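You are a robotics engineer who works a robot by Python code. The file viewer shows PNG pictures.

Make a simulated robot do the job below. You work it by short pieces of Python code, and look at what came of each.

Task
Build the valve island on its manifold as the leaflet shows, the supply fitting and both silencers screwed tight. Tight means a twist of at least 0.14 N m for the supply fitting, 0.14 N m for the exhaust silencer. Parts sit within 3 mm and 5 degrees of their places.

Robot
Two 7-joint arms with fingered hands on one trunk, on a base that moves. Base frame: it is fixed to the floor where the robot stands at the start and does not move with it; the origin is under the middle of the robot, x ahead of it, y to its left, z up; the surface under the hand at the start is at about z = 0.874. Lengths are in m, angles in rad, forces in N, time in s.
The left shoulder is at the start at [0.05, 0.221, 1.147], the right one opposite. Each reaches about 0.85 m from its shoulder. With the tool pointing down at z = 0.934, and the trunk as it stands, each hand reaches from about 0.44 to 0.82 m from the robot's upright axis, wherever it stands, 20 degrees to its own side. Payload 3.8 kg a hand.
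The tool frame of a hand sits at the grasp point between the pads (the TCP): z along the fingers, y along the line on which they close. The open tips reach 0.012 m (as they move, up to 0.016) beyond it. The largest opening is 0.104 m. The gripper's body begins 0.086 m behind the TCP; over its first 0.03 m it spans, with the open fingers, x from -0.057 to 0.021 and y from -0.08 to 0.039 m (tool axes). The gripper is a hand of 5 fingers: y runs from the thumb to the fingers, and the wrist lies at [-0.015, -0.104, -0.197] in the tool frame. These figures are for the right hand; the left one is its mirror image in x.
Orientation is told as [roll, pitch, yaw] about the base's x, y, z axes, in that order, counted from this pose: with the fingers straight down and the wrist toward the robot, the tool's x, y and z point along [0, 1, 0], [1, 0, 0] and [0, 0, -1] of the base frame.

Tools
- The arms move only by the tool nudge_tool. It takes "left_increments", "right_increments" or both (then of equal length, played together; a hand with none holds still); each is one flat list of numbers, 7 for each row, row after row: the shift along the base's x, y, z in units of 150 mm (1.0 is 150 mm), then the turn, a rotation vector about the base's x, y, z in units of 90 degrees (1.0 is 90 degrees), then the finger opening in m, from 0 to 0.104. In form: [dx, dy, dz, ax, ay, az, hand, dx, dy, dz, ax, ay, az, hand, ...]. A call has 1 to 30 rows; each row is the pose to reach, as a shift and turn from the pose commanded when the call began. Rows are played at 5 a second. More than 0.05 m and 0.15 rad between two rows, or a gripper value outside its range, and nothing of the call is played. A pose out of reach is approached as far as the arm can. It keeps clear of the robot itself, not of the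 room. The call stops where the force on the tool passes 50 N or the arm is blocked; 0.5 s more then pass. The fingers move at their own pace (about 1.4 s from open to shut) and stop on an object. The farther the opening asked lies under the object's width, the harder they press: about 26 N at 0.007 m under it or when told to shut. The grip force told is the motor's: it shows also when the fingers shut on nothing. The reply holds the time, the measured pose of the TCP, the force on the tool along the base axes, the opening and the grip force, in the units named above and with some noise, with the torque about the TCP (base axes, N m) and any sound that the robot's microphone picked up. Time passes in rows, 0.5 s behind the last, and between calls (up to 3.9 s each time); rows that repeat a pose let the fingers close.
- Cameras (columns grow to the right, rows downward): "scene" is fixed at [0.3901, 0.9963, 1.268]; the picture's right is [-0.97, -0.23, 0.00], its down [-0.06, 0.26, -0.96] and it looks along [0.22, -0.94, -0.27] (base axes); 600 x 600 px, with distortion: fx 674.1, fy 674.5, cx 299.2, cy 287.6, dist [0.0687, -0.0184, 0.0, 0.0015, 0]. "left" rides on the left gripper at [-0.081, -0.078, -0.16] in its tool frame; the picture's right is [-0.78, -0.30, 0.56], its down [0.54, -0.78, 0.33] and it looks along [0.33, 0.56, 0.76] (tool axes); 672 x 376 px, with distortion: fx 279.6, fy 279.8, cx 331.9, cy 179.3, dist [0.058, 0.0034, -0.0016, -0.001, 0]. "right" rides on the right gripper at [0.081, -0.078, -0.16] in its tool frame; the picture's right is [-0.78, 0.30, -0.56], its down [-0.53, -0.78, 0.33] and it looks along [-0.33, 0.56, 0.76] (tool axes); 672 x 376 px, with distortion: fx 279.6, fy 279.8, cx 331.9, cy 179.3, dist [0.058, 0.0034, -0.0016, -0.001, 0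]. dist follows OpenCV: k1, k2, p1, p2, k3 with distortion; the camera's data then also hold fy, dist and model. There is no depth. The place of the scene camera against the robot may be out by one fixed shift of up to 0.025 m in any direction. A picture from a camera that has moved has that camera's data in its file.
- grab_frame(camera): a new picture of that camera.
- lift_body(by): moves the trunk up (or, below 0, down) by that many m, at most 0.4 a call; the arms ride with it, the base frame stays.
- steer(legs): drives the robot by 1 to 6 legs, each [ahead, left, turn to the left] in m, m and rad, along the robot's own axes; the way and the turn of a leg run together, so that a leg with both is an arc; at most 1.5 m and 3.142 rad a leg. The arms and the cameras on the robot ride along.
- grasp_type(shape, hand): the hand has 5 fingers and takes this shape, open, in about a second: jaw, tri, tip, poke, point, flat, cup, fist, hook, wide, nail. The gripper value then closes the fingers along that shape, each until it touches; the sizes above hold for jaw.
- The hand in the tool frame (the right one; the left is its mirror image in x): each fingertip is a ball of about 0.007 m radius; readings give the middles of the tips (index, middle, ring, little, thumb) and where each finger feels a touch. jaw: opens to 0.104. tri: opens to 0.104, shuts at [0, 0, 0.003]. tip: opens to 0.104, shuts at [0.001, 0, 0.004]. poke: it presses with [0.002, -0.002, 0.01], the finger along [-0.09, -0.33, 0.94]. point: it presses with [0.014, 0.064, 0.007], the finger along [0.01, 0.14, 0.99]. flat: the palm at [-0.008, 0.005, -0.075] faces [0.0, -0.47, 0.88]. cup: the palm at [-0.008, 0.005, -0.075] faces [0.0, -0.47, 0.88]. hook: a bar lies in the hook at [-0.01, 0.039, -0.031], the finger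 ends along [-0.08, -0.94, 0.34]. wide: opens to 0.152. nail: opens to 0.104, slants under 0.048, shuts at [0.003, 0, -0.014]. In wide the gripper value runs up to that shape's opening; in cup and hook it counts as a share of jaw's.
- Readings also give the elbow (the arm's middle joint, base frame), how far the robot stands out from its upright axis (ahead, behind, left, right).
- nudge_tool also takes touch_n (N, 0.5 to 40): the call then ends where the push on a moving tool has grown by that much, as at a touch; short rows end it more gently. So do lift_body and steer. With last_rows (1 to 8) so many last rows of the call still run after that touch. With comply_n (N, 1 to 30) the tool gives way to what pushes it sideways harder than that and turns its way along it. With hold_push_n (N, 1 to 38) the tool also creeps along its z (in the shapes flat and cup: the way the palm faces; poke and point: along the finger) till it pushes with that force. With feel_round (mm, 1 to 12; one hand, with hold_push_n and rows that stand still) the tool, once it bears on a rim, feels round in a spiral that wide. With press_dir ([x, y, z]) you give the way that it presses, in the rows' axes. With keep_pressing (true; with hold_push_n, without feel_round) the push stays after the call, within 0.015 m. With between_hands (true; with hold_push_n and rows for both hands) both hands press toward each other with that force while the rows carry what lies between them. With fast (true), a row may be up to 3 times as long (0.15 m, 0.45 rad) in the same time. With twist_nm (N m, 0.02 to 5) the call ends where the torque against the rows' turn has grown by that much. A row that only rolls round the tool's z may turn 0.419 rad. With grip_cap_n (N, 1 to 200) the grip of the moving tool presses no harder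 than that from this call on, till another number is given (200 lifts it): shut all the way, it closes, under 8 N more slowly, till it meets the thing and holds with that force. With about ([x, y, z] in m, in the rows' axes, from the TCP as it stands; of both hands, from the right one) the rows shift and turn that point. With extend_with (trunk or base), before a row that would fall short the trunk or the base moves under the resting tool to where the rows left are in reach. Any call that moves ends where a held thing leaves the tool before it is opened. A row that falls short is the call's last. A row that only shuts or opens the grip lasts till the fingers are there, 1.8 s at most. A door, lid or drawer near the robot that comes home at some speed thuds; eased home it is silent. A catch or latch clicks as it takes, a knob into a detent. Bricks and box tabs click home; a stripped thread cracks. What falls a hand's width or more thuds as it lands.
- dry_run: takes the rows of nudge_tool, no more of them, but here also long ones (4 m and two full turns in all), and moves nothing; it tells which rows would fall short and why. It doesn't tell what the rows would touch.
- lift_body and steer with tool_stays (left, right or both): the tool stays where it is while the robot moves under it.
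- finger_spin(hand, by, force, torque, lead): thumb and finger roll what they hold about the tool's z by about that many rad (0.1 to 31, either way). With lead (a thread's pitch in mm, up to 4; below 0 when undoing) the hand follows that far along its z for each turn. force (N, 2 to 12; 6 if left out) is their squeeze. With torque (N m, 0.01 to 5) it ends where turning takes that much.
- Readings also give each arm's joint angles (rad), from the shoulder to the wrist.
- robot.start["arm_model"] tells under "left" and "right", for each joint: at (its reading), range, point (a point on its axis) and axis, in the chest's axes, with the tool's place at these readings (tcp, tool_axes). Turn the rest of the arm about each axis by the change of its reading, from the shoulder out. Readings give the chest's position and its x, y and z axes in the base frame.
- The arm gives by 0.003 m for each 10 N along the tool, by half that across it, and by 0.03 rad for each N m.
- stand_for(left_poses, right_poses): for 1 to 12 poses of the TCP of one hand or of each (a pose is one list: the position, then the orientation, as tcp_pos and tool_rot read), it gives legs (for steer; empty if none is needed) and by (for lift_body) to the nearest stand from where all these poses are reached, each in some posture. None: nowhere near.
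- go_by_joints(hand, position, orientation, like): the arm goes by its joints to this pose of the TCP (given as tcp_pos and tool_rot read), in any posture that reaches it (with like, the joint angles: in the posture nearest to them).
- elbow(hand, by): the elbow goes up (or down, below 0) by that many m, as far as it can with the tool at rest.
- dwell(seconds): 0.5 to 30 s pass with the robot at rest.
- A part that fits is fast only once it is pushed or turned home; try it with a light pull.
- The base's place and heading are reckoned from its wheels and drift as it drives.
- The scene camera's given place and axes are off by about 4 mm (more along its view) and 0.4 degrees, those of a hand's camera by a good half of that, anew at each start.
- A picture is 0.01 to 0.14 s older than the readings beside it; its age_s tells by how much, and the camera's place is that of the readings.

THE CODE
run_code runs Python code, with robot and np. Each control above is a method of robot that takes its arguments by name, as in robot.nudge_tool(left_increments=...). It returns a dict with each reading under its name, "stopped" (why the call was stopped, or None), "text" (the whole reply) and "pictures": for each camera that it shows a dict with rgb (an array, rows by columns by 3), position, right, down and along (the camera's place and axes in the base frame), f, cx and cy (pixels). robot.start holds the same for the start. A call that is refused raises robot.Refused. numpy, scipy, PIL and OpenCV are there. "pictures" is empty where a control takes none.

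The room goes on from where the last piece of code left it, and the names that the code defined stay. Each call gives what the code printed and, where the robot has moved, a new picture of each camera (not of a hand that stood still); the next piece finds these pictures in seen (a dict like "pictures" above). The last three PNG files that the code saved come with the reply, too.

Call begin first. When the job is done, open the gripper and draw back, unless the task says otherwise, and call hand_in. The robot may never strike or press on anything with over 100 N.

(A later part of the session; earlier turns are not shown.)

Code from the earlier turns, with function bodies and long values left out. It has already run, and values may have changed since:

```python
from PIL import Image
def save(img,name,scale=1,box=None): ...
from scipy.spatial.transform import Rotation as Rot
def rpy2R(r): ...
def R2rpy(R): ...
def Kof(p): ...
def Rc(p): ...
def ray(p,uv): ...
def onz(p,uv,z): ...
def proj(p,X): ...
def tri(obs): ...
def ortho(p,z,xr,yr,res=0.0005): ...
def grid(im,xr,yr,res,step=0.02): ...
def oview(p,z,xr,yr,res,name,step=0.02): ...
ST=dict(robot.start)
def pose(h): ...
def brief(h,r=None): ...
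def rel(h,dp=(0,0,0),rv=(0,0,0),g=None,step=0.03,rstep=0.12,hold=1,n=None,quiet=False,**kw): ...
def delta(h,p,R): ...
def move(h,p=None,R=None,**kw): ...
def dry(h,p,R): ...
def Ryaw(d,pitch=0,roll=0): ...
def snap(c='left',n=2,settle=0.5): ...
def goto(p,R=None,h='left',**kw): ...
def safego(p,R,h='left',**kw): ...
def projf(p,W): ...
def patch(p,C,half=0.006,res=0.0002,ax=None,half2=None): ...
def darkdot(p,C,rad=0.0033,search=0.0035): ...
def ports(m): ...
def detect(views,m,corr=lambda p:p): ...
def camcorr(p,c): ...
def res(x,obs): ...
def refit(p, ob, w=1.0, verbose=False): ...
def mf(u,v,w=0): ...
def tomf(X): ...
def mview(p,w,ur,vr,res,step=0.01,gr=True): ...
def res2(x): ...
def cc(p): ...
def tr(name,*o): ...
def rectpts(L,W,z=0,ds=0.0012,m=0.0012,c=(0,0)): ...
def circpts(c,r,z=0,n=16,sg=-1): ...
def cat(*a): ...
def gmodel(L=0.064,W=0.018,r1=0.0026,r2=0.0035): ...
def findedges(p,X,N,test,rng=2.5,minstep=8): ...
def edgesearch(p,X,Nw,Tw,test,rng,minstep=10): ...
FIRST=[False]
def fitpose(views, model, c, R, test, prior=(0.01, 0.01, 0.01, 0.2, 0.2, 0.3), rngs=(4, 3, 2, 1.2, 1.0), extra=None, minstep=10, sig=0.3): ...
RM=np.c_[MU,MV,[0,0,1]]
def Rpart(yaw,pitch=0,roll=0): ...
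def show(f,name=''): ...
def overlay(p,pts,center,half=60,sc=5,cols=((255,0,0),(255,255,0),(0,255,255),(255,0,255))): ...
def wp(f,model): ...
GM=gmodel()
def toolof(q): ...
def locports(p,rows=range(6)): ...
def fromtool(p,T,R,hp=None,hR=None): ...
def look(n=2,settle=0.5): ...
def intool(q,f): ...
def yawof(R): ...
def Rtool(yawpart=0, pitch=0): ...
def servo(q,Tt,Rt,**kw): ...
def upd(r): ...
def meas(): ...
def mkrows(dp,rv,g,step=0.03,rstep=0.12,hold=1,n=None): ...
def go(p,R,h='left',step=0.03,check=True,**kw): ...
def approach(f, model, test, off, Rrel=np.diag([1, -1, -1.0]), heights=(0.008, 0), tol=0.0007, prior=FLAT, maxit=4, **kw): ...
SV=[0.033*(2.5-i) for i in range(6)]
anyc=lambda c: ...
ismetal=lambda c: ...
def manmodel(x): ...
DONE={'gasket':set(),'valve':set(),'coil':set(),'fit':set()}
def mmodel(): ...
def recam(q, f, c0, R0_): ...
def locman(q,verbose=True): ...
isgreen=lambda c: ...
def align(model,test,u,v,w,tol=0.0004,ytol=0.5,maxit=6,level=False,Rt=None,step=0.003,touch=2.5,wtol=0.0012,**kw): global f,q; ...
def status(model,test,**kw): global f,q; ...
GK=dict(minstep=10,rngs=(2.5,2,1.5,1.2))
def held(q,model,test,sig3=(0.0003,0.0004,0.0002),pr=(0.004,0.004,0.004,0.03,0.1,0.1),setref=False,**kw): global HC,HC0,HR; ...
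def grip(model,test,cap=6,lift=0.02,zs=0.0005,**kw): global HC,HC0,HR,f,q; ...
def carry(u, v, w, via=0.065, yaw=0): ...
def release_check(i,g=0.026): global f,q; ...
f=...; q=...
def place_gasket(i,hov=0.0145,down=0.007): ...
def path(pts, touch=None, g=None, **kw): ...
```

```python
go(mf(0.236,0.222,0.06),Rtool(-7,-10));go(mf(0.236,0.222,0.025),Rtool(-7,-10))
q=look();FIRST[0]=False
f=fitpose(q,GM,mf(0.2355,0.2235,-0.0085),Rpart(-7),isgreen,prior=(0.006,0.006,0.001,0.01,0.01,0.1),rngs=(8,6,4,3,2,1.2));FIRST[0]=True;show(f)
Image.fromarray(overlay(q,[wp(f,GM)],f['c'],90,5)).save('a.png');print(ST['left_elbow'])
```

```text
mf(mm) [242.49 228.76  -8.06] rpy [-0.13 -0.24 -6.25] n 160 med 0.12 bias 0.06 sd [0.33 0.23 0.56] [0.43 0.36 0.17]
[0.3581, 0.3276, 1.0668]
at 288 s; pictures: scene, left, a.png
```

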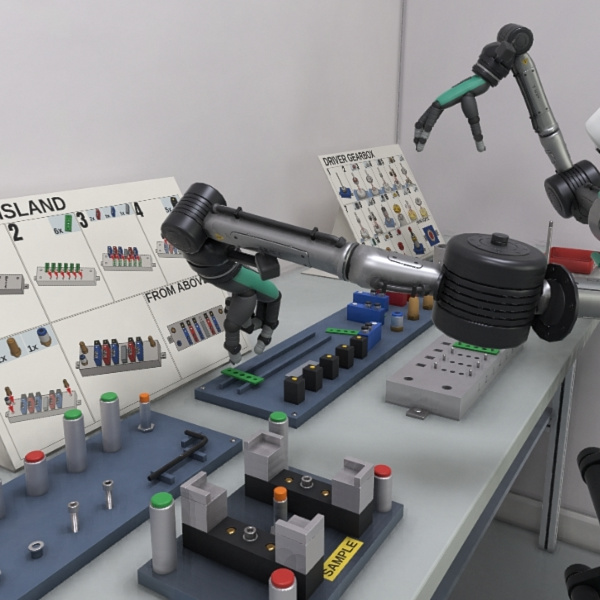

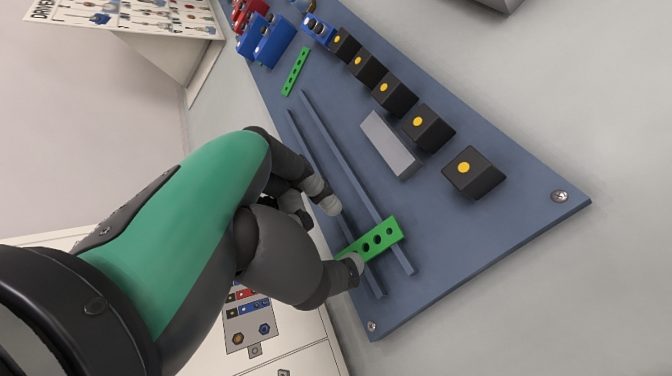

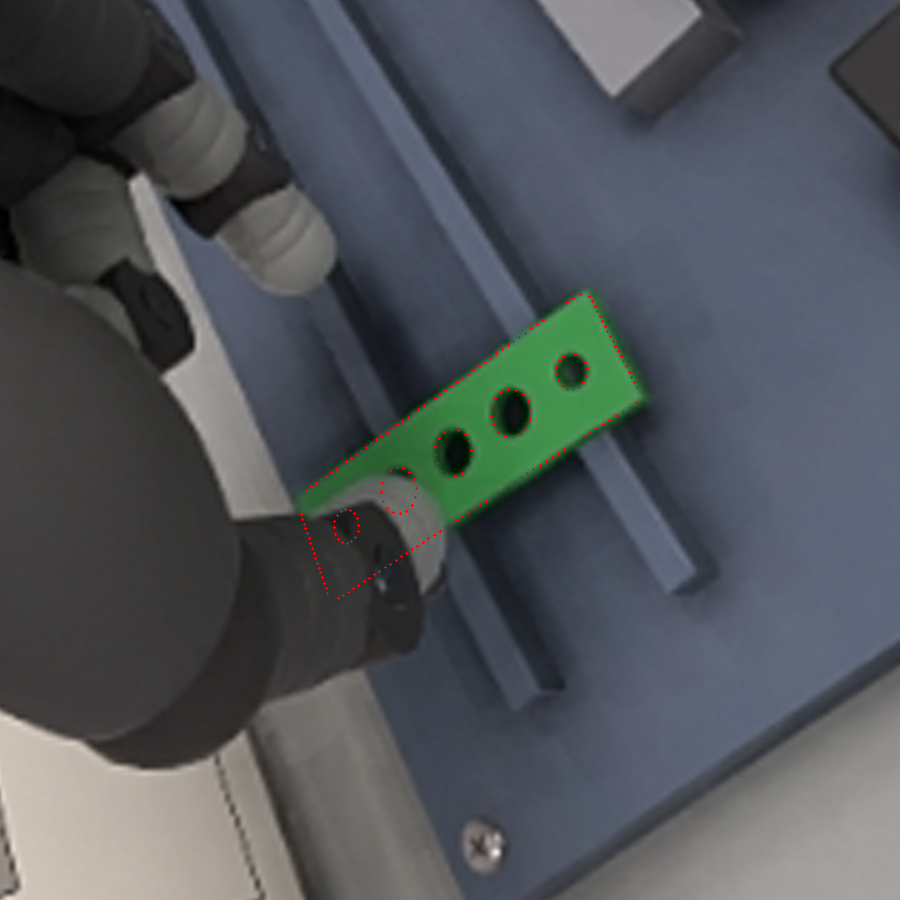

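```python
Rl=Rot.from_euler('y',-10,degrees=True).as_matrix()@np.diag([1,-1,-1.])
q,f,ok=approach(f,GM,isgreen,(-0.006,0,0.0019),Rrel=Rl,tol=0.0008)
if ok and grip(GM,isgreen,**GK):
    rel('left',RM@np.array([-0.02,-0.02,0.045]),step=0.012,quiet=True)
    carry(0,SV[2],0.024)
    print(align(GM,isgreen,0,SV[2],0.0135,tol=0.0005,ytol=0.8,**GK))
    Image.fromarray(overlay(q,[wp(f,GM),[mf(u,SV[2],0.009) for u in(-0.024,0.024)]],f['c'],60,8)).save('b.png');print(ST['left_elbow'])
```

```text
mf(mm) [242.44 228.74  -8.04] rpy [-0.2  -0.03 -6.41] n 160 med 0.09 bias 0.05 sd [0.36 0.26 0.63] [0.44 0.35 0.16]
  servo d(mm) [  1.2    5.29 -23.87] rot [-0.46  0.12  0.81]
  servo d(mm) [ 0.51 -0.43  2.18] rot [ 0.13 -0.78  0.05]
  servo d(mm) [ 0.    0.73 -8.97] rot [ 0.47 -0.23  0.02]
  part in tool [5.98 0.71 3.03] n 164 None
left t 295.6 pos [0.6585 0.1824 0.8872] rot [  10.71    0.17 -114.99] F [0.6, -0.4, 2.0] T [-0.03, -0.03, 0.01] gap 0.0105 gf 6.2 stop None
  touch [[-0.0014, 0.0072, 0.0052], None, None, None, [0.0001, -0.0106, 0.0028]]
  in hand [ 5.84 -1.81  3.23] [ 0.38 10.11 -1.27] n 137 med 0.07
  in hand [ 5.82 -1.82  3.2 ] [ 0.42 10.16 -1.3 ] n 138 med 0.08
  F [-0.23, 0.38, 1.43] 0.0104 5.9
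left t 297.7 pos [0.6578 0.1814 0.9074] rot [  10.71    0.17 -114.99] F [0.4, 0.7, -0.4] T [-0.01, 0.01, -0.03] gap 0.0103 gf 6.0 stop None
  in hand [ 5.58 -2.    2.89] [ 1.67  9.94 -0.93] n 127 med 0.10
  touch [[-0.0008, 0.0065, 0.0046], None, None, None, [-0.0002, -0.0112, 0.0033]] 0.0103
  in hand [ 5.23 -1.3   2.89] [ 2.08 11.31 -0.66] n 124 med 0.07
   part at [ 0.38 16.8  25.  ] err [ -0.38  -0.3  -11.5 ] rpy [0.43 1.43 0.13] F [0.02, -0.39, 0.03] man n 318 0.15
  in hand [ 5.24 -1.31  2.9 ] [ 2.2  11.23 -0.73] n 133 med 0.10
   part at [-0.38 15.82 14.99] err [ 0.38  0.68 -1.49] rpy [0.61 1.27 0.1 ] F [0.01, -0.16, 0.12] man n 272 0.16
  in hand [ 5.01 -1.48  2.95] [ 2.69 11.11  2.55] n 130 med 0.08
   part at [ 0.86 17.1  12.88] err [-0.86 -0.6   0.62] rpy [0.5  1.23 3.31] F [0.14, 0.11, -0.26] man n 273 0.15
  in hand [ 5.16 -1.59  2.92] [ 2.37 11.05  1.26] n 130 med 0.10
   part at [-1.39 17.07 12.25] err [ 1.39 -0.57  1.25] rpy [ 0.37  1.24 -1.29] F [0.21, -0.26, 0.1] man n 248 0.19
  in hand [ 5.54 -1.08  2.81] [ 2.37 10.99 -0.74] n 133 med 0.11
   part at [ 0.18 14.51 13.8 ] err [-0.18  1.99 -0.3 ] rpy [ 0.7   1.14 -2.  ] F [-0.16, 0.52, 0.36] man n 258 0.13
  in hand [ 5.5  -1.06  2.82] [ 2.51 10.93 -0.47] n 132 med 0.10
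   part at [ 0.04 16.39 14.08] err [-0.04  0.11 -0.58] rpy [1.05 0.75 0.12] F [-0.2, 0.16, 0.0] man n 271 0.17
True
[0.2425, 0.4684, 1.0747]
at 315 s; pictures: scene, left, a.png, b.png
```

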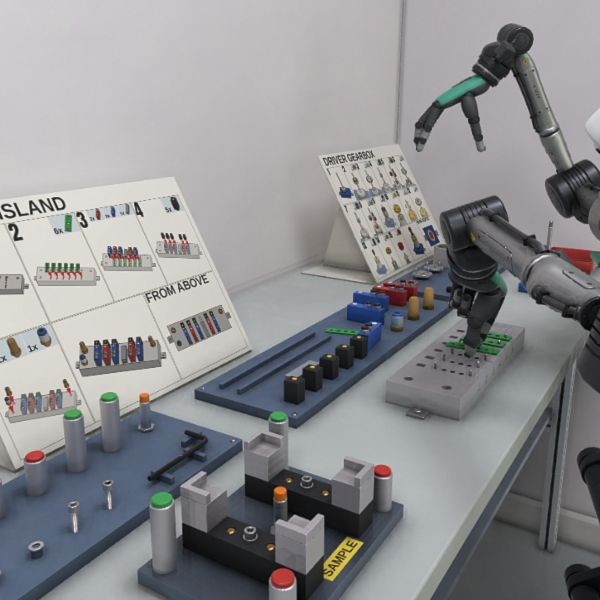

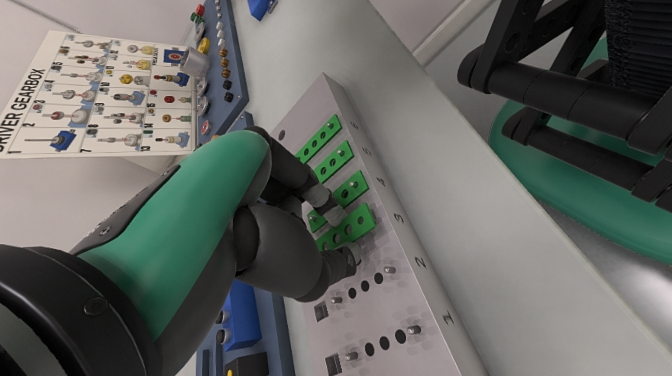

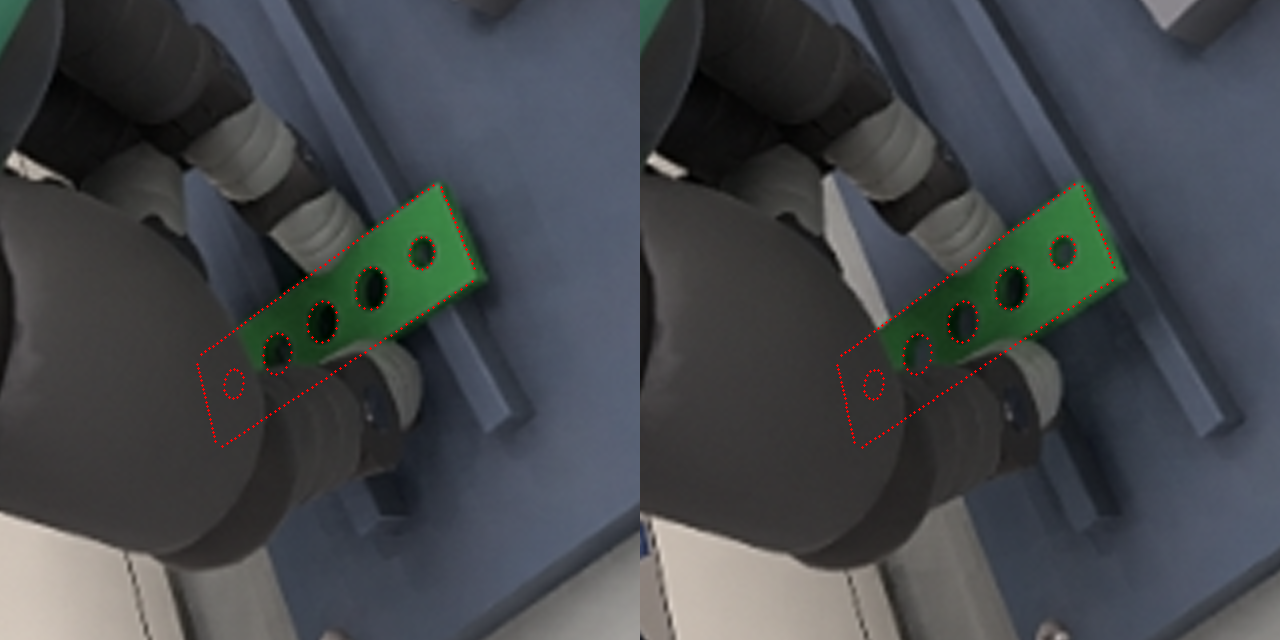

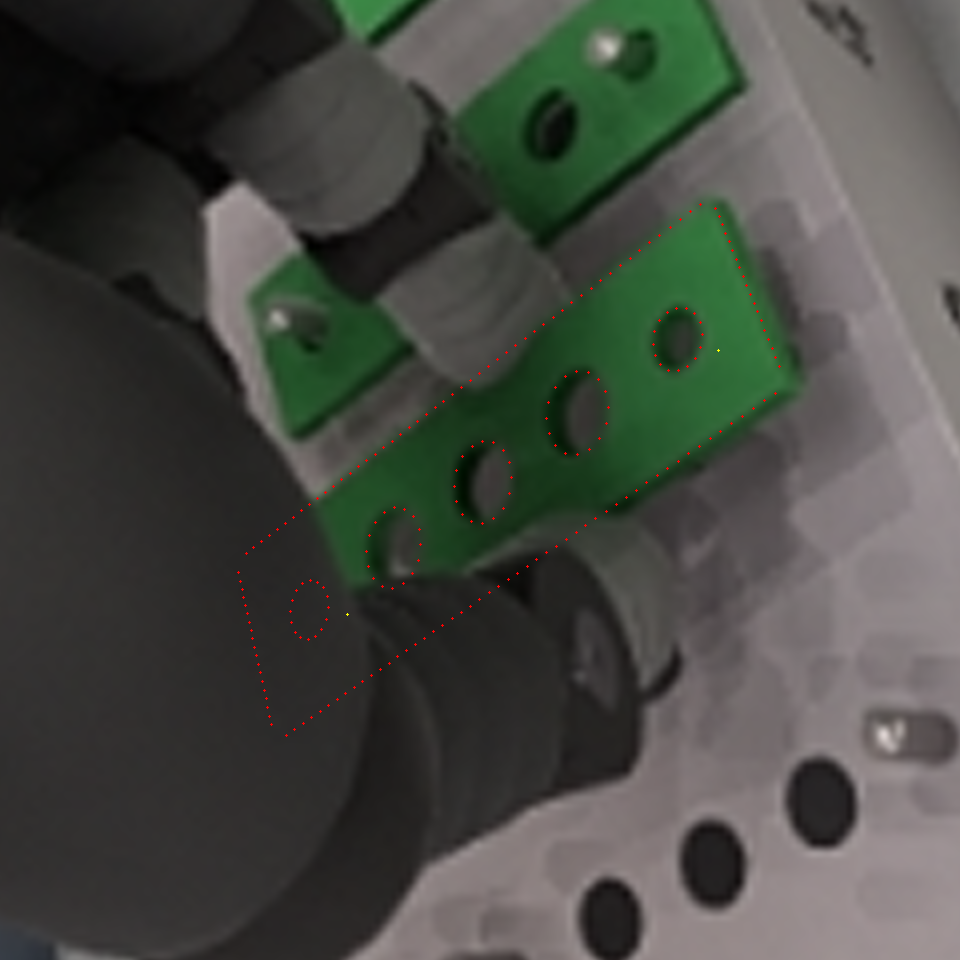

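```python
r=rel('left',(0,0,-0.003),n=2,touch_n=2,quiet=True);status(GM,isgreen,**GK)
c=tomf(f['c'])
if abs(c[0])<0.0009 and abs(c[1]-SV[2])<0.0009 and abs(yawof(f['R']))<1.5:
    r=rel('left',(0,0,-0.005),n=4,touch_n=2.5,quiet=True);status(GM,isgreen,**GK)
Image.fromarray(overlay(q,[[mf(u,SV[2],0.009) for u in(-0.024,0.024)]],f['c'],60,8)).save('a.png')
```

```text
in hand [ 5.49 -1.02  2.82] [ 2.44 10.92 -0.56] n 132 med 0.10
   part at [ 0.12 16.83 10.54] rpy [1.03 0.72 0.03] tcp [-5.78 15.8  12.37] F [0.13, 0.06, 0.02] [[-0.0004, 0.0072, 0.0045], None, None, None, [-0.0011, -0.0102, 0.0023]]
left t 317.5 pos [0.3596 0.0569 0.9045] rot [  10.08   -1.38 -108.12] F [0.1, 0.7, 1.5] T [-0.02, 0.0, 0.01] gap 0.0129 gf 5.5 stop stopped in row 3 (left hand): the force on the tool changed by as much as was asked; the commanded pose now lies on the row's line, as far along as the tool got
  in hand [ 5.49 -1.02  2.81] [ 2.36 10.9  -0.51] n 133 med 0.11
   part at [ 0.49 16.85  9.93] rpy [0.94 0.76 0.05] tcp [-5.39 15.82 11.76] F [-0.31, 0.16, 1.4] [[-0.0005, 0.0082, 0.005], None, None, None, [-0.0009, -0.0112, 0.0038]]
at 318 s; pictures: scene, left, a.png
```

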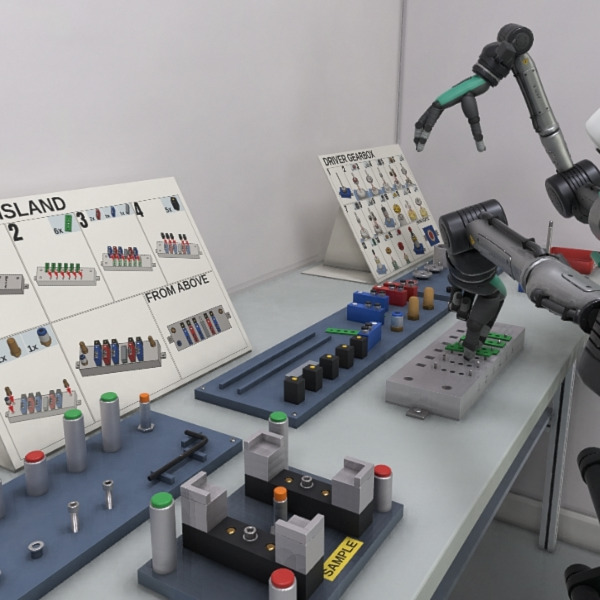

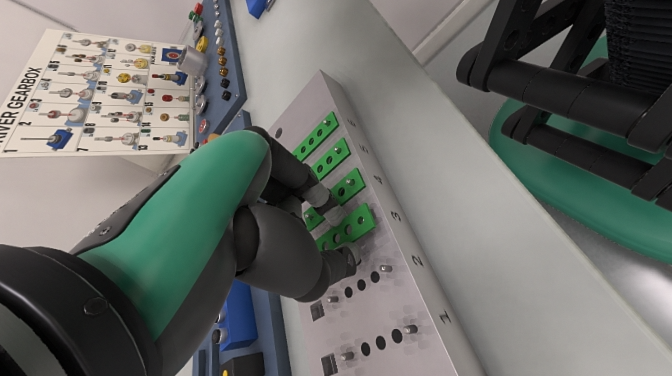

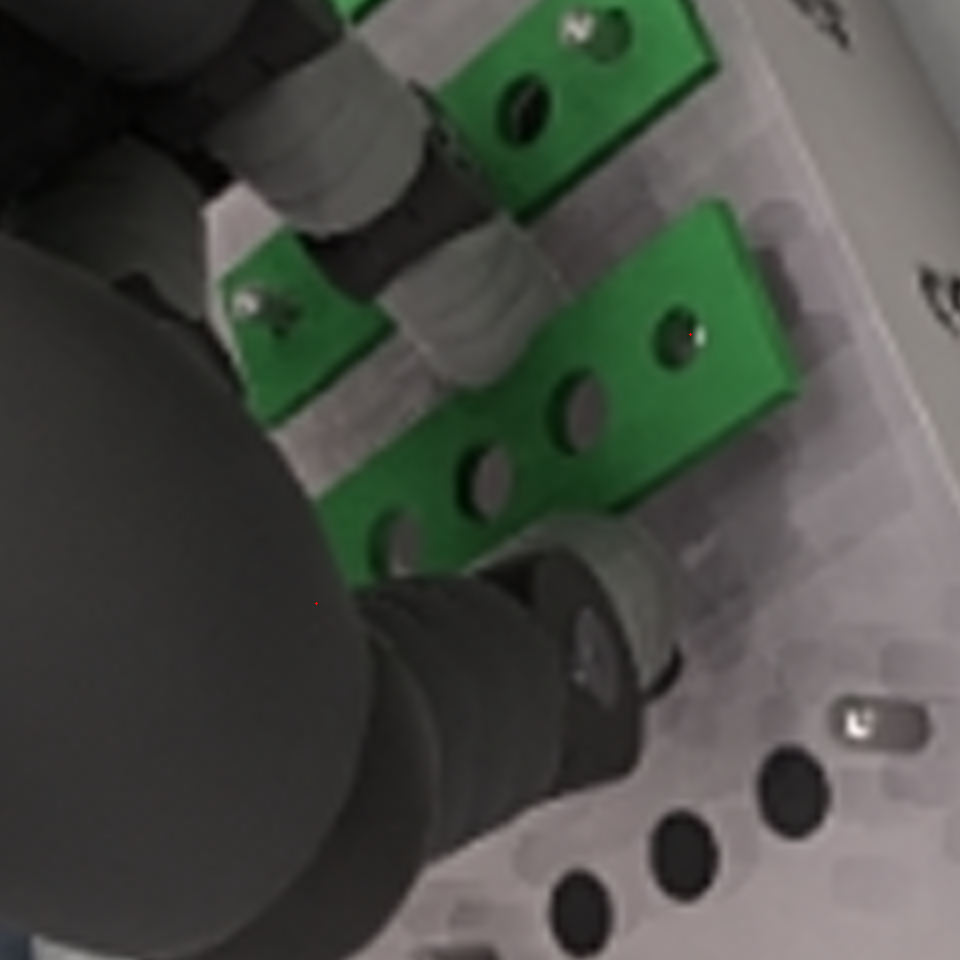

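```python
path([(-0.0005,-0.0003,-0.0012),(-0.0005,-0.0003,-0.0012)]);status(GM,isgreen,**GK)
print(release_check(2))
rel('left',(0,0,0.03),g=0.03,quiet=True)
go(mf(0.10,0.0,0.08),Rtool(0));q=locman(look())
for i in(2,3,4,5):
    f=fitpose(q,GM,mf(0,SV[i],0.0025),Rpart(0),isgreen,prior=(0.0006,0.0006,0.003,0.03,0.1,0.02),**GK);show(f,'st%d'%(i+1))
Image.fromarray(mview(q,0.0025,(-0.045,0.06),(-0.11,0.11),0.0002,0.02)).save('a.png')
```

```text
in hand [ 5.6  -1.07  2.8 ] [ 2.55 11.06 -0.72] n 136 med 0.10
   part at [ 0.16 16.45  9.72] rpy [ 1.12  0.81 -0.16] tcp [-5.83 15.37 11.51] F [0.54, 0.01, 3.03] [[-0.0008, 0.0086, 0.006], None, None, None, [0.0002, -0.0132, 0.0047]]
placed mf(mm) [ 0.27 16.12  2.39] rpy [ 1.11  0.15 -0.32] n 167 med 0.10 bias -0.07 sd [0.35 0.27 0.58] [0.55 0.31 0.16]
True
  man: shift [ 0.97  0.89 -0.16] [-0.    0.03  0.11] n 448 med 0.12 sd [0.02 0.03 0.14]
st3 mf(mm) [-0.2  16.37  4.3 ] rpy [ 3.16 -1.66 -0.02] n 219 med 0.28 bias -0.26 sd [0.04 0.11 0.42] [0.56 0.65 0.19]
st4 mf(mm) [ -0.19 -16.82   3.88] rpy [ 1.66 -1.04  0.25] n 221 med 0.22 bias -0.20 sd [0.04 0.16 0.4 ] [0.47 0.64 0.26]
st5 mf(mm) [  0.41 -49.76   3.67] rpy [ 0.94 -0.77  0.25] n 221 med 0.15 bias -0.13 sd [0.05 0.2  0.38] [0.43 0.6  0.32]
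st6 mf(mm) [  0.01 -82.9    3.19] rpy [ 1.23 -1.16  0.62] n 219 med 0.09 bias -0.03 sd [0.05 0.27 0.41] [0.4  0.57 0.39]
at 327 s; pictures: scene, left, b.png, a.png
```

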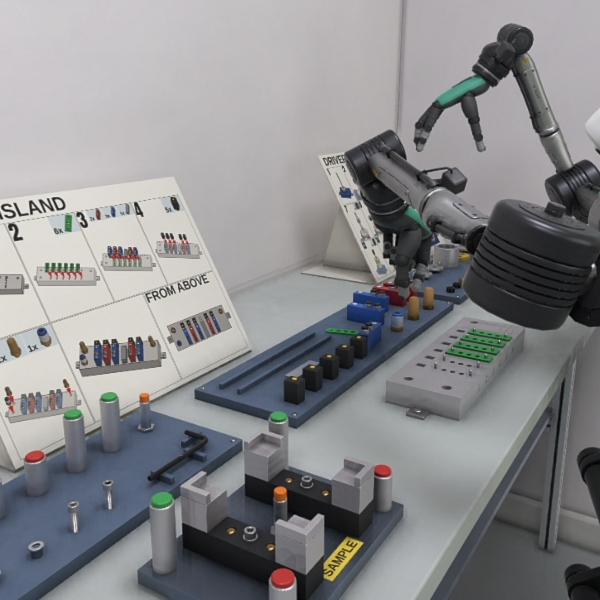

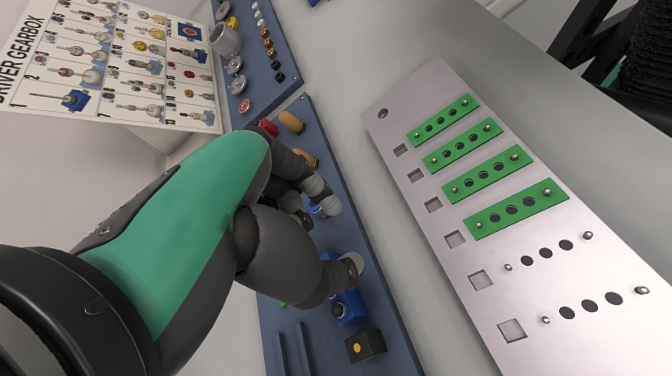

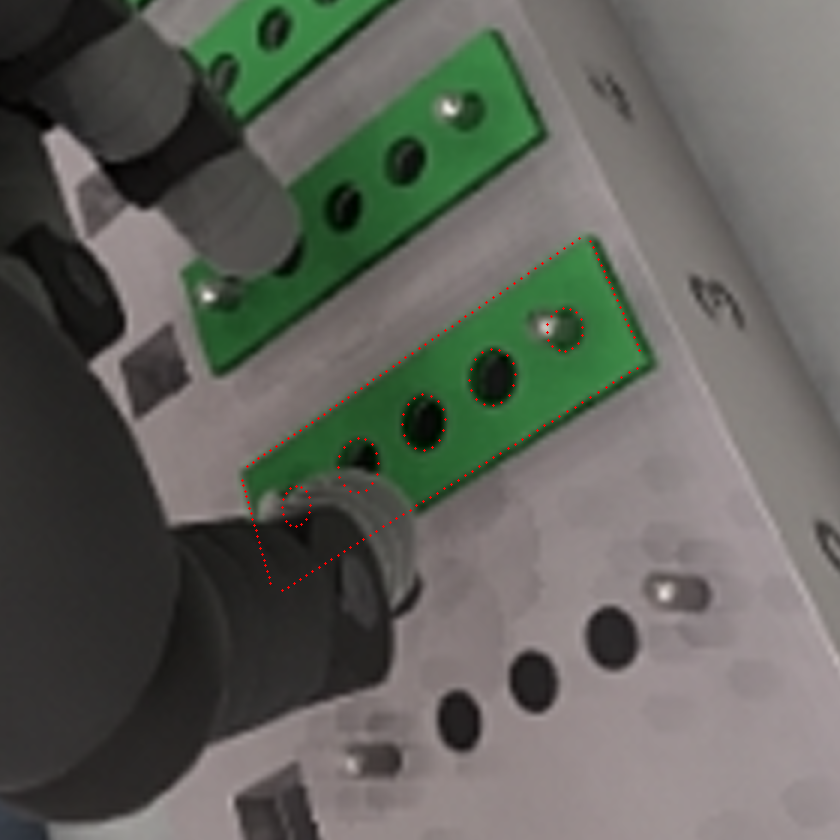

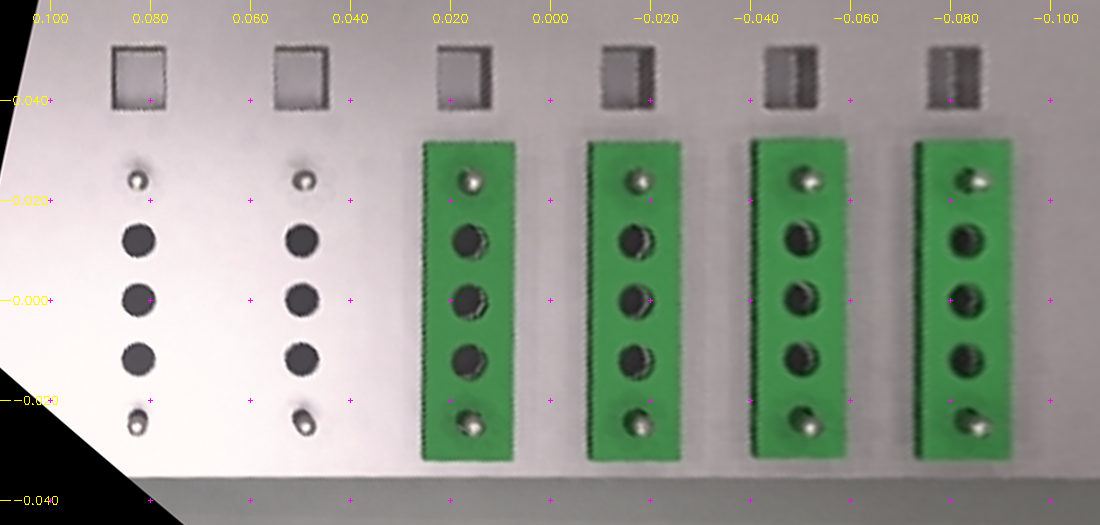

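```python
go(mf(0.218,-0.02,0.07),Rtool(16))
upd(robot.grasp_type(shape='nail',hand='left'));rel('left',g=0.028,hold=3);print(ST['left_fingertips'])
go(mf(0.221,-0.0195,0.02),Rtool(16))
q,f,ok=approach(dict(c=mf(0.2172,-0.0207,-0.016),R=Rpart(16.1)),GM,isgreen,(0.0045,0,-0.002),heights=(0.012,0))
Image.fromarray(overlay(q,[wp(f,GM)],f['c'],110,4)).save('a.png');print(ST['left_fingertips'],ST['left_mean force'])
```

```text
left t 332.8 pos [ 0.5585 -0.0493  0.9641] rot [ -0.17  -0.4  -92.7 ] F [0.5, -0.5, -0.5] T [0.02, -0.01, 0.01] gap 0.0281 gf 0.0 stop None
[[-0.001, 0.021, -0.0138], [0.0086, -0.0039, -0.0473], [0.0249, -0.0063, -0.0545], [0.0364, -0.0078, -0.0622], [-0.0021, -0.0224, -0.0153]]
 mf(mm) [217.65 -22.09 -16.28] rpy [ 0.36 -0.24 16.18] n 178 med 0.09 bias -0.07 sd [0.18 0.21 0.51] [0.42 0.45 0.2 ]
  servo d(mm) [  0.49  -2.31 -24.57] rot [ 0.24 -0.05  0.14]
  servo d(mm) [  0.57   0.3  -10.97] rot [ 0.26 -0.21  0.22]
  servo d(mm) [ 1.01 -0.22 -0.4 ] rot [-0.    0.06  0.31]
  servo d(mm) [-0.39  0.45  0.72] rot [-0.08  0.   -0.23]
  servo d(mm) [-0.12 -0.43 -1.01] rot [-0.05  0.23 -0.32]
  part in tool [-4.31 -0.95 -1.52] n 196 None
[[-0.001, 0.021, -0.0138], [0.0086, -0.0039, -0.0473], [0.0249, -0.0063, -0.0545], [0.0364, -0.0078, -0.0622], [-0.0021, -0.0224, -0.0153]] [-0.23, -0.51, -0.12]
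at 343 s; pictures: scene, left, a.png
```

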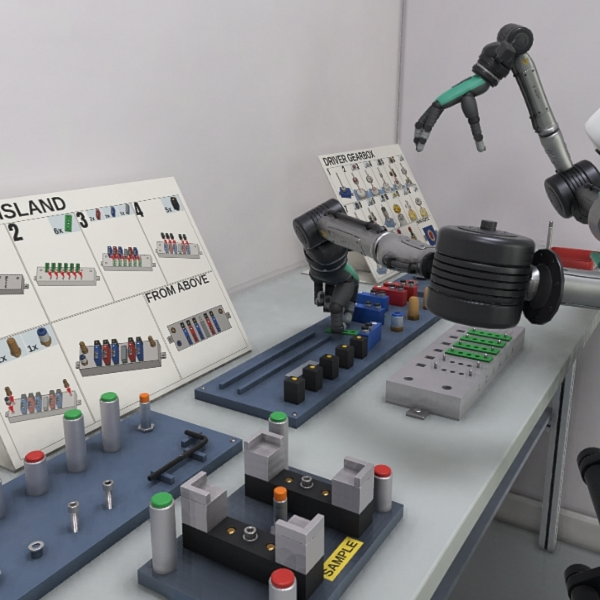

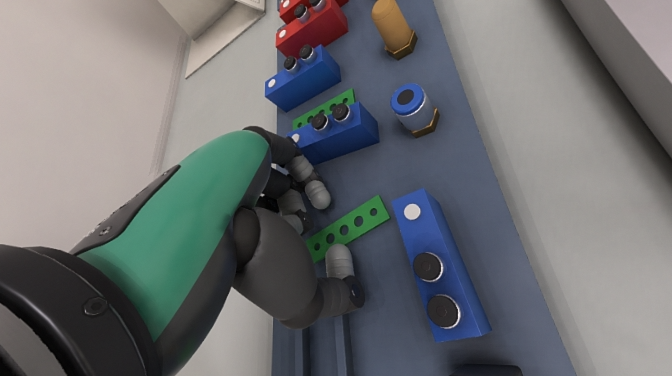

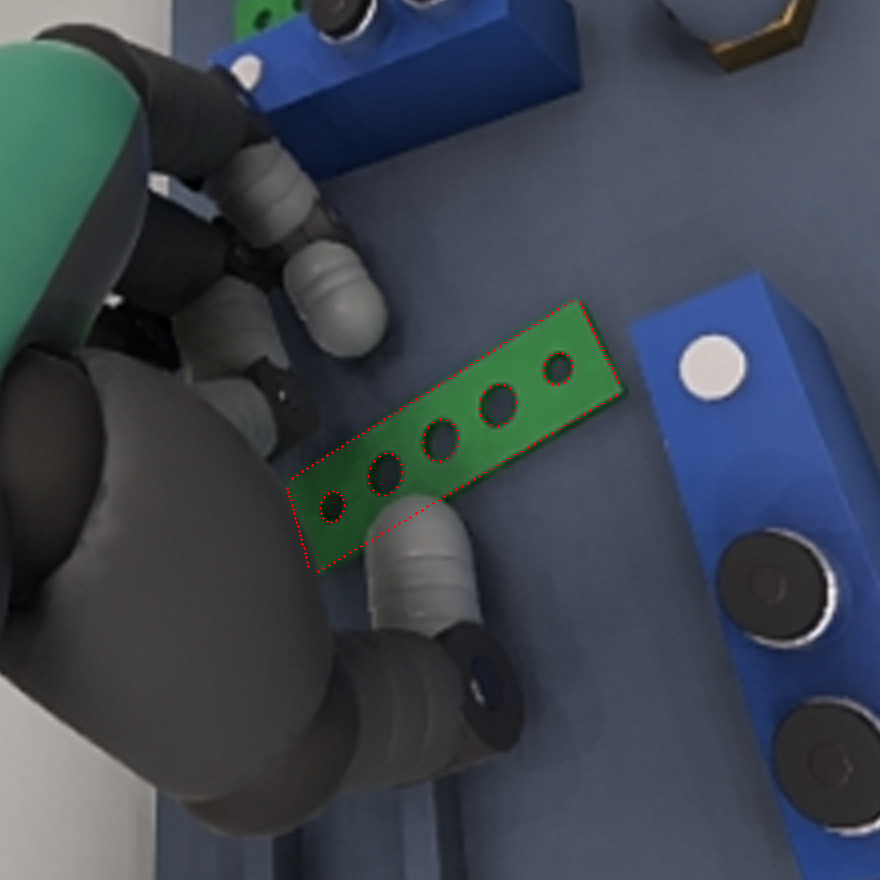

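```python
r=rel('left',hold=7,hold_push_n=3);print(ST.get('left_touch'),ST['left_fingertips'],r['text'].split('\n')[-1])
r=rel('left',g=0.0,hold=3,hold_push_n=3,grip_cap_n=5);print(ST.get('left_touch'),ST['left_fingertips'],r['text'].split('\n')[-1])
q=look();f=fitpose(q,GM,f['c'],f['R'],isgreen,prior=(0.003,0.003,0.002,0.1,0.1,0.1));show(f);print(intool(q,f)[0]*1000,ST['left_mean force'],tomf(toolof(q)[0]))
Image.fromarray(overlay(q,[wp(f,GM)],f['c'],70,7)).save('a.png')
```

```text
left t 344.5 pos [ 0.564  -0.051   0.8668] rot [  0.46   0.17 -92.82] F [1.1, 0.0, 2.2] T [-0.02, 0.03, 0.03] gap 0.0284 gf 0.1 stop None
[[-0.0058, 0.0173, -0.0072], None, None, None, None] [[-0.001, 0.021, -0.0138], [0.0086, -0.0039, -0.0473], [0.0249, -0.0063, -0.0545], [0.0364, -0.0078, -0.0622], [-0.0021, -0.0224, -0.0153]] chest axes: [[0.9605, 0.0, -0.2783], [0.0, 1.0, 0.0], [0.2783, 0.0, 0.9605]]
left t 346.4 pos [ 0.5637 -0.0516  0.8674] rot [ -0.06   0.4  -92.82] F [-0.4, -0.4, 2.4] T [-0.02, -0.01, -0.01] gap 0.0126 gf 5.1 stop None
[[-0.0009, 0.0089, -0.0087], None, None, None, [-0.0001, -0.0097, -0.0084]] [[-0.0031, 0.0131, -0.0139], [0.0079, -0.0034, -0.0538], [0.0258, -0.0068, -0.0623], [0.0355, -0.0067, -0.067], [-0.0028, -0.0159, -0.0147]] chest axes: [[0.9605, 0.0, -0.2781], [0.0, 1.0, 0.0], [0.2781, 0.0, 0.9605]]
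 mf(mm) [218.23 -22.58 -16.61] rpy [ 0.09 -1.16 17.07] n 159 med 0.10 bias -0.06 sd [0.24 0.28 0.56] [0.57 0.59 0.31]
[-4.0025 -0.3771 -9.2618] [0.13, -0.03, 3.87] [ 0.2222 -0.0218 -0.0259]
at 347 s; pictures: scene, left, a.png
```

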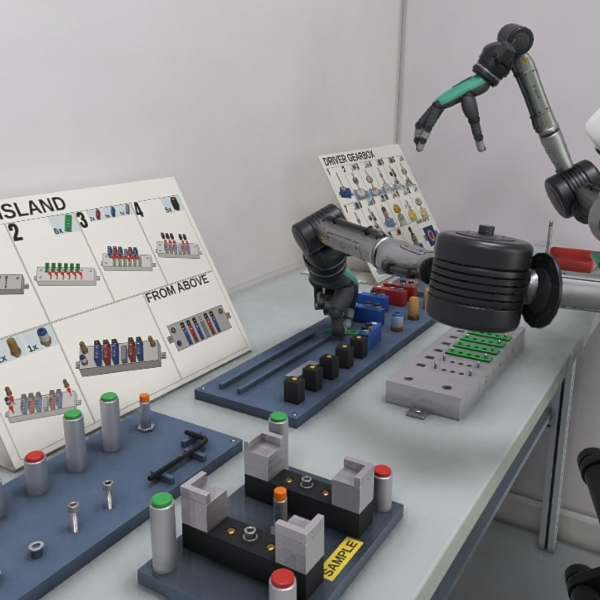

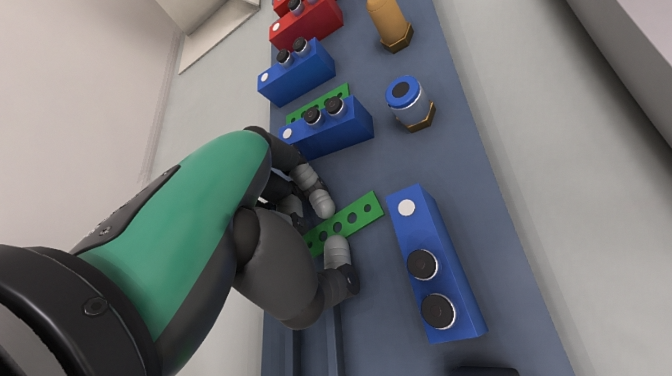

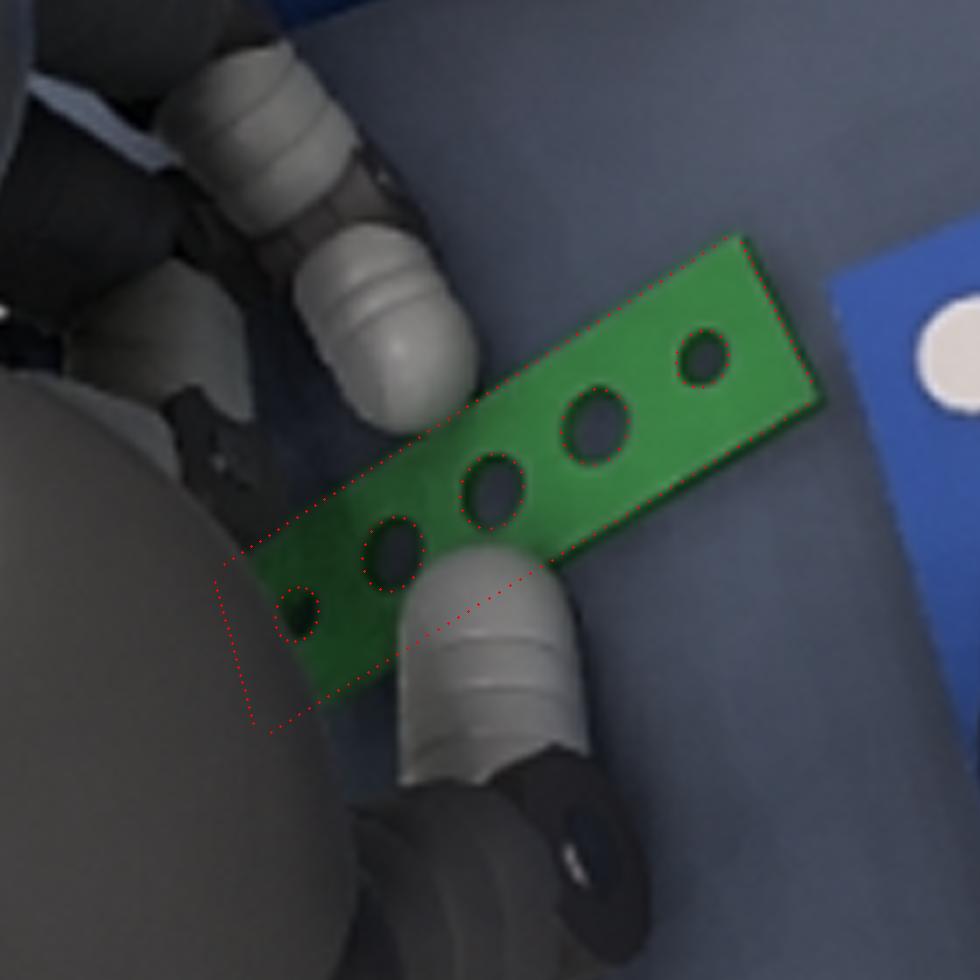

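```python
HC,HR=intool(q,f);HC0=HC.copy()
r=rel('left',(0,0,0.024),n=3)
q=look();f=held(q,GM,isgreen,sig3=(0.002,0.003,0.0008),setref=True,**GK);print(ST.get('left_touch'),ST['left_finger_gap'],ST['left_gripper_force'])
Image.fromarray(overlay(q,[wp(f,GM)],f['c'],70,7)).save('a.png')
```

```text
left t 347.9 pos [ 0.565  -0.0507  0.8885] rot [ -0.17   0.52 -92.7 ] F [-0.1, 0.6, -0.5] T [-0.03, -0.01, 0.02] gap 0.0123 gf 5.1 stop None
  in hand [-4.27 -0.54 -9.09] [ 0.66 -4.67  0.77] n 159 med 0.08
[[0.0008, 0.0078, -0.0089], None, None, None, [0.0006, -0.009, -0.0074]] 0.0123 4.8
at 348 s; pictures: scene, left, a.png
```

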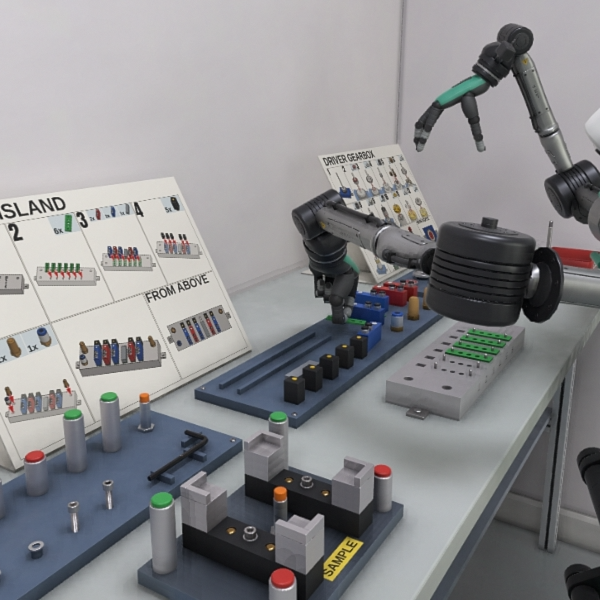

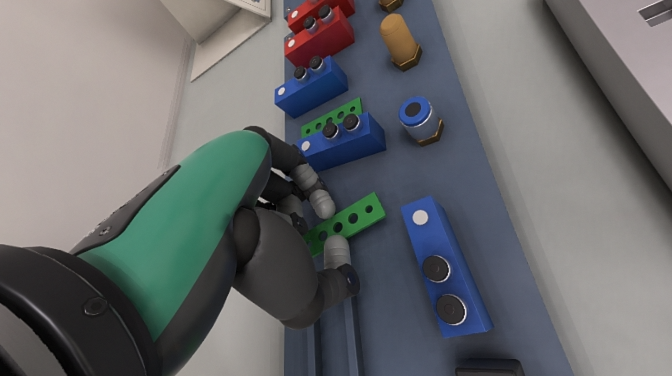

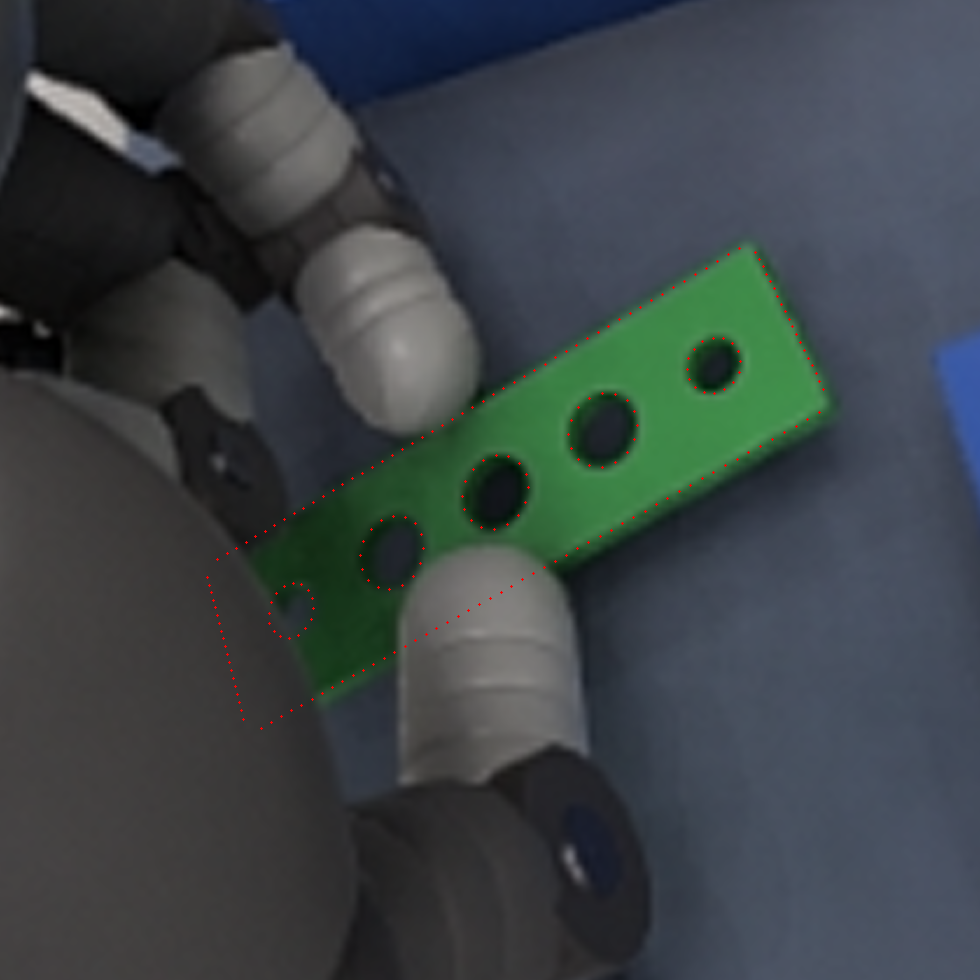

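```python
carry(0,SV[1],0.026)
print(align(GM,isgreen,0,SV[1],0.015,tol=0.0005,ytol=0.8,**GK))
Image.fromarray(overlay(q,[wp(f,GM),[mf(u,SV[1],0.009) for u in(-0.024,0.024)]],f['c'],60,8)).save('b.png');print(ST['left_elbow'])
```

```text
in hand [-4.54 -0.71 -9.08] [-0.76 -6.88  0.26] n 147 med 0.20
   part at [-0.03 48.58 24.69] err [ 0.03  0.92 -9.69] rpy [-1.65 -2.39 -0.79] F [0.23, 0.06, 0.04] man n 229 0.19
  in hand [-4.49 -0.71 -9.05] [-0.91 -7.06  0.35] n 155 med 0.15
   part at [ 0.35 50.71 14.33] err [-0.35 -1.21  0.67] rpy [-1.82 -2.47  0.31] F [0.01, -0.21, -0.19] man n 184 0.14
  in hand [-4.5  -0.7  -9.03] [-0.89 -6.95  0.25] n 150 med 0.15
   part at [-0.69 48.81 15.02] err [ 0.69  0.69 -0.02] rpy [-1.82 -2.33 -0.27] F [0.39, 0.03, -0.17] man n 189 0.19
  in hand [-4.55 -0.72 -9.06] [-0.96 -7.15  0.36] n 150 med 0.15
   part at [ 0.11 49.53 15.76] err [-0.11 -0.03 -0.76] rpy [-1.72 -2.73  0.13] F [0.08, -0.38, 0.34] man n 193 0.18
True
[0.2671, 0.4541, 1.0701]
at 361 s; pictures: scene, left, b.png
```

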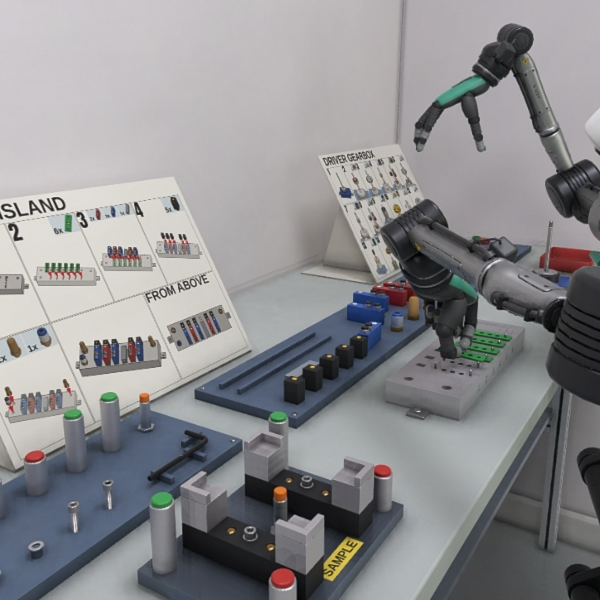

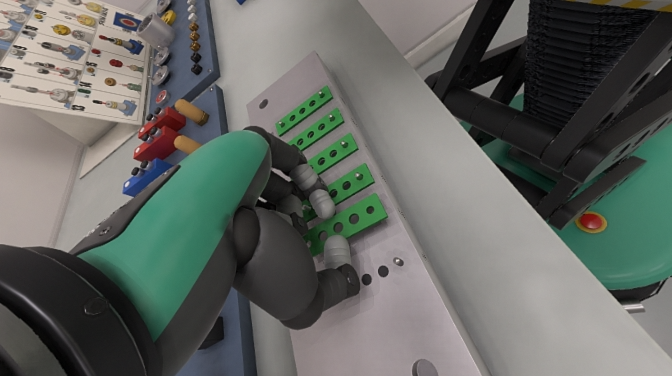

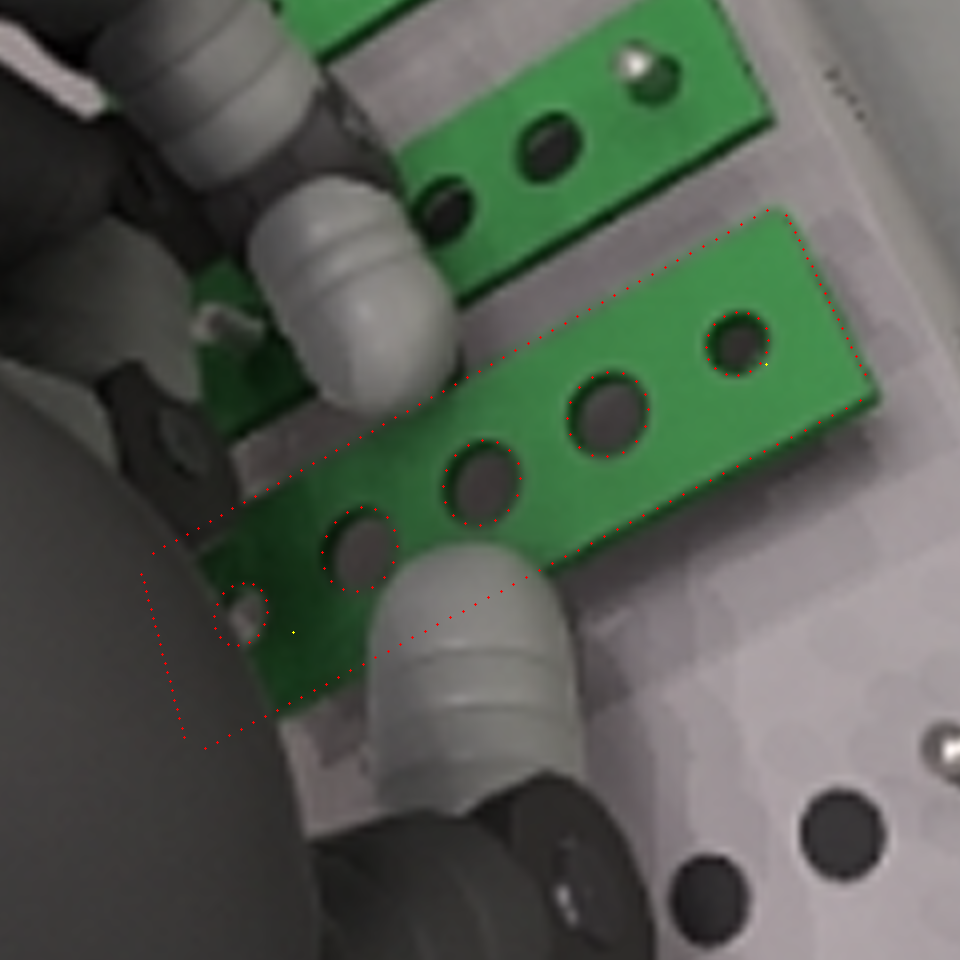

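```python
ims=[]
for k in range(3):
    r=rel('left',(0,0,-0.004),n=3,touch_n=1.5,quiet=True);status(GM,isgreen,**GK)
    ims.append(overlay(q,[[mf(u,SV[1],0.009) for u in(-0.024,0.024)]],f['c'],55,4))
    c=tomf(f['c'])
    if r['stopped'] or not(abs(c[0])<0.001 and abs(c[1]-SV[1])<0.001 and abs(yawof(f['R']))<1.5): break
Image.fromarray(np.hstack(ims)).save('a.png')
```

```text
in hand [-4.49 -0.74 -9.04] [-1.07 -7.53  0.54] n 158 med 0.17
   part at [-1.15 50.14 12.86] rpy [-1.57 -3.14  0.48] tcp [ 2.63 49.3   3.51] F [0.22, -0.54, 0.27] [[0.0012, 0.0084, -0.0074], None, None, None, [0.0009, -0.0101, -0.0068]]
at 362 s; pictures: scene, left, a.png
```

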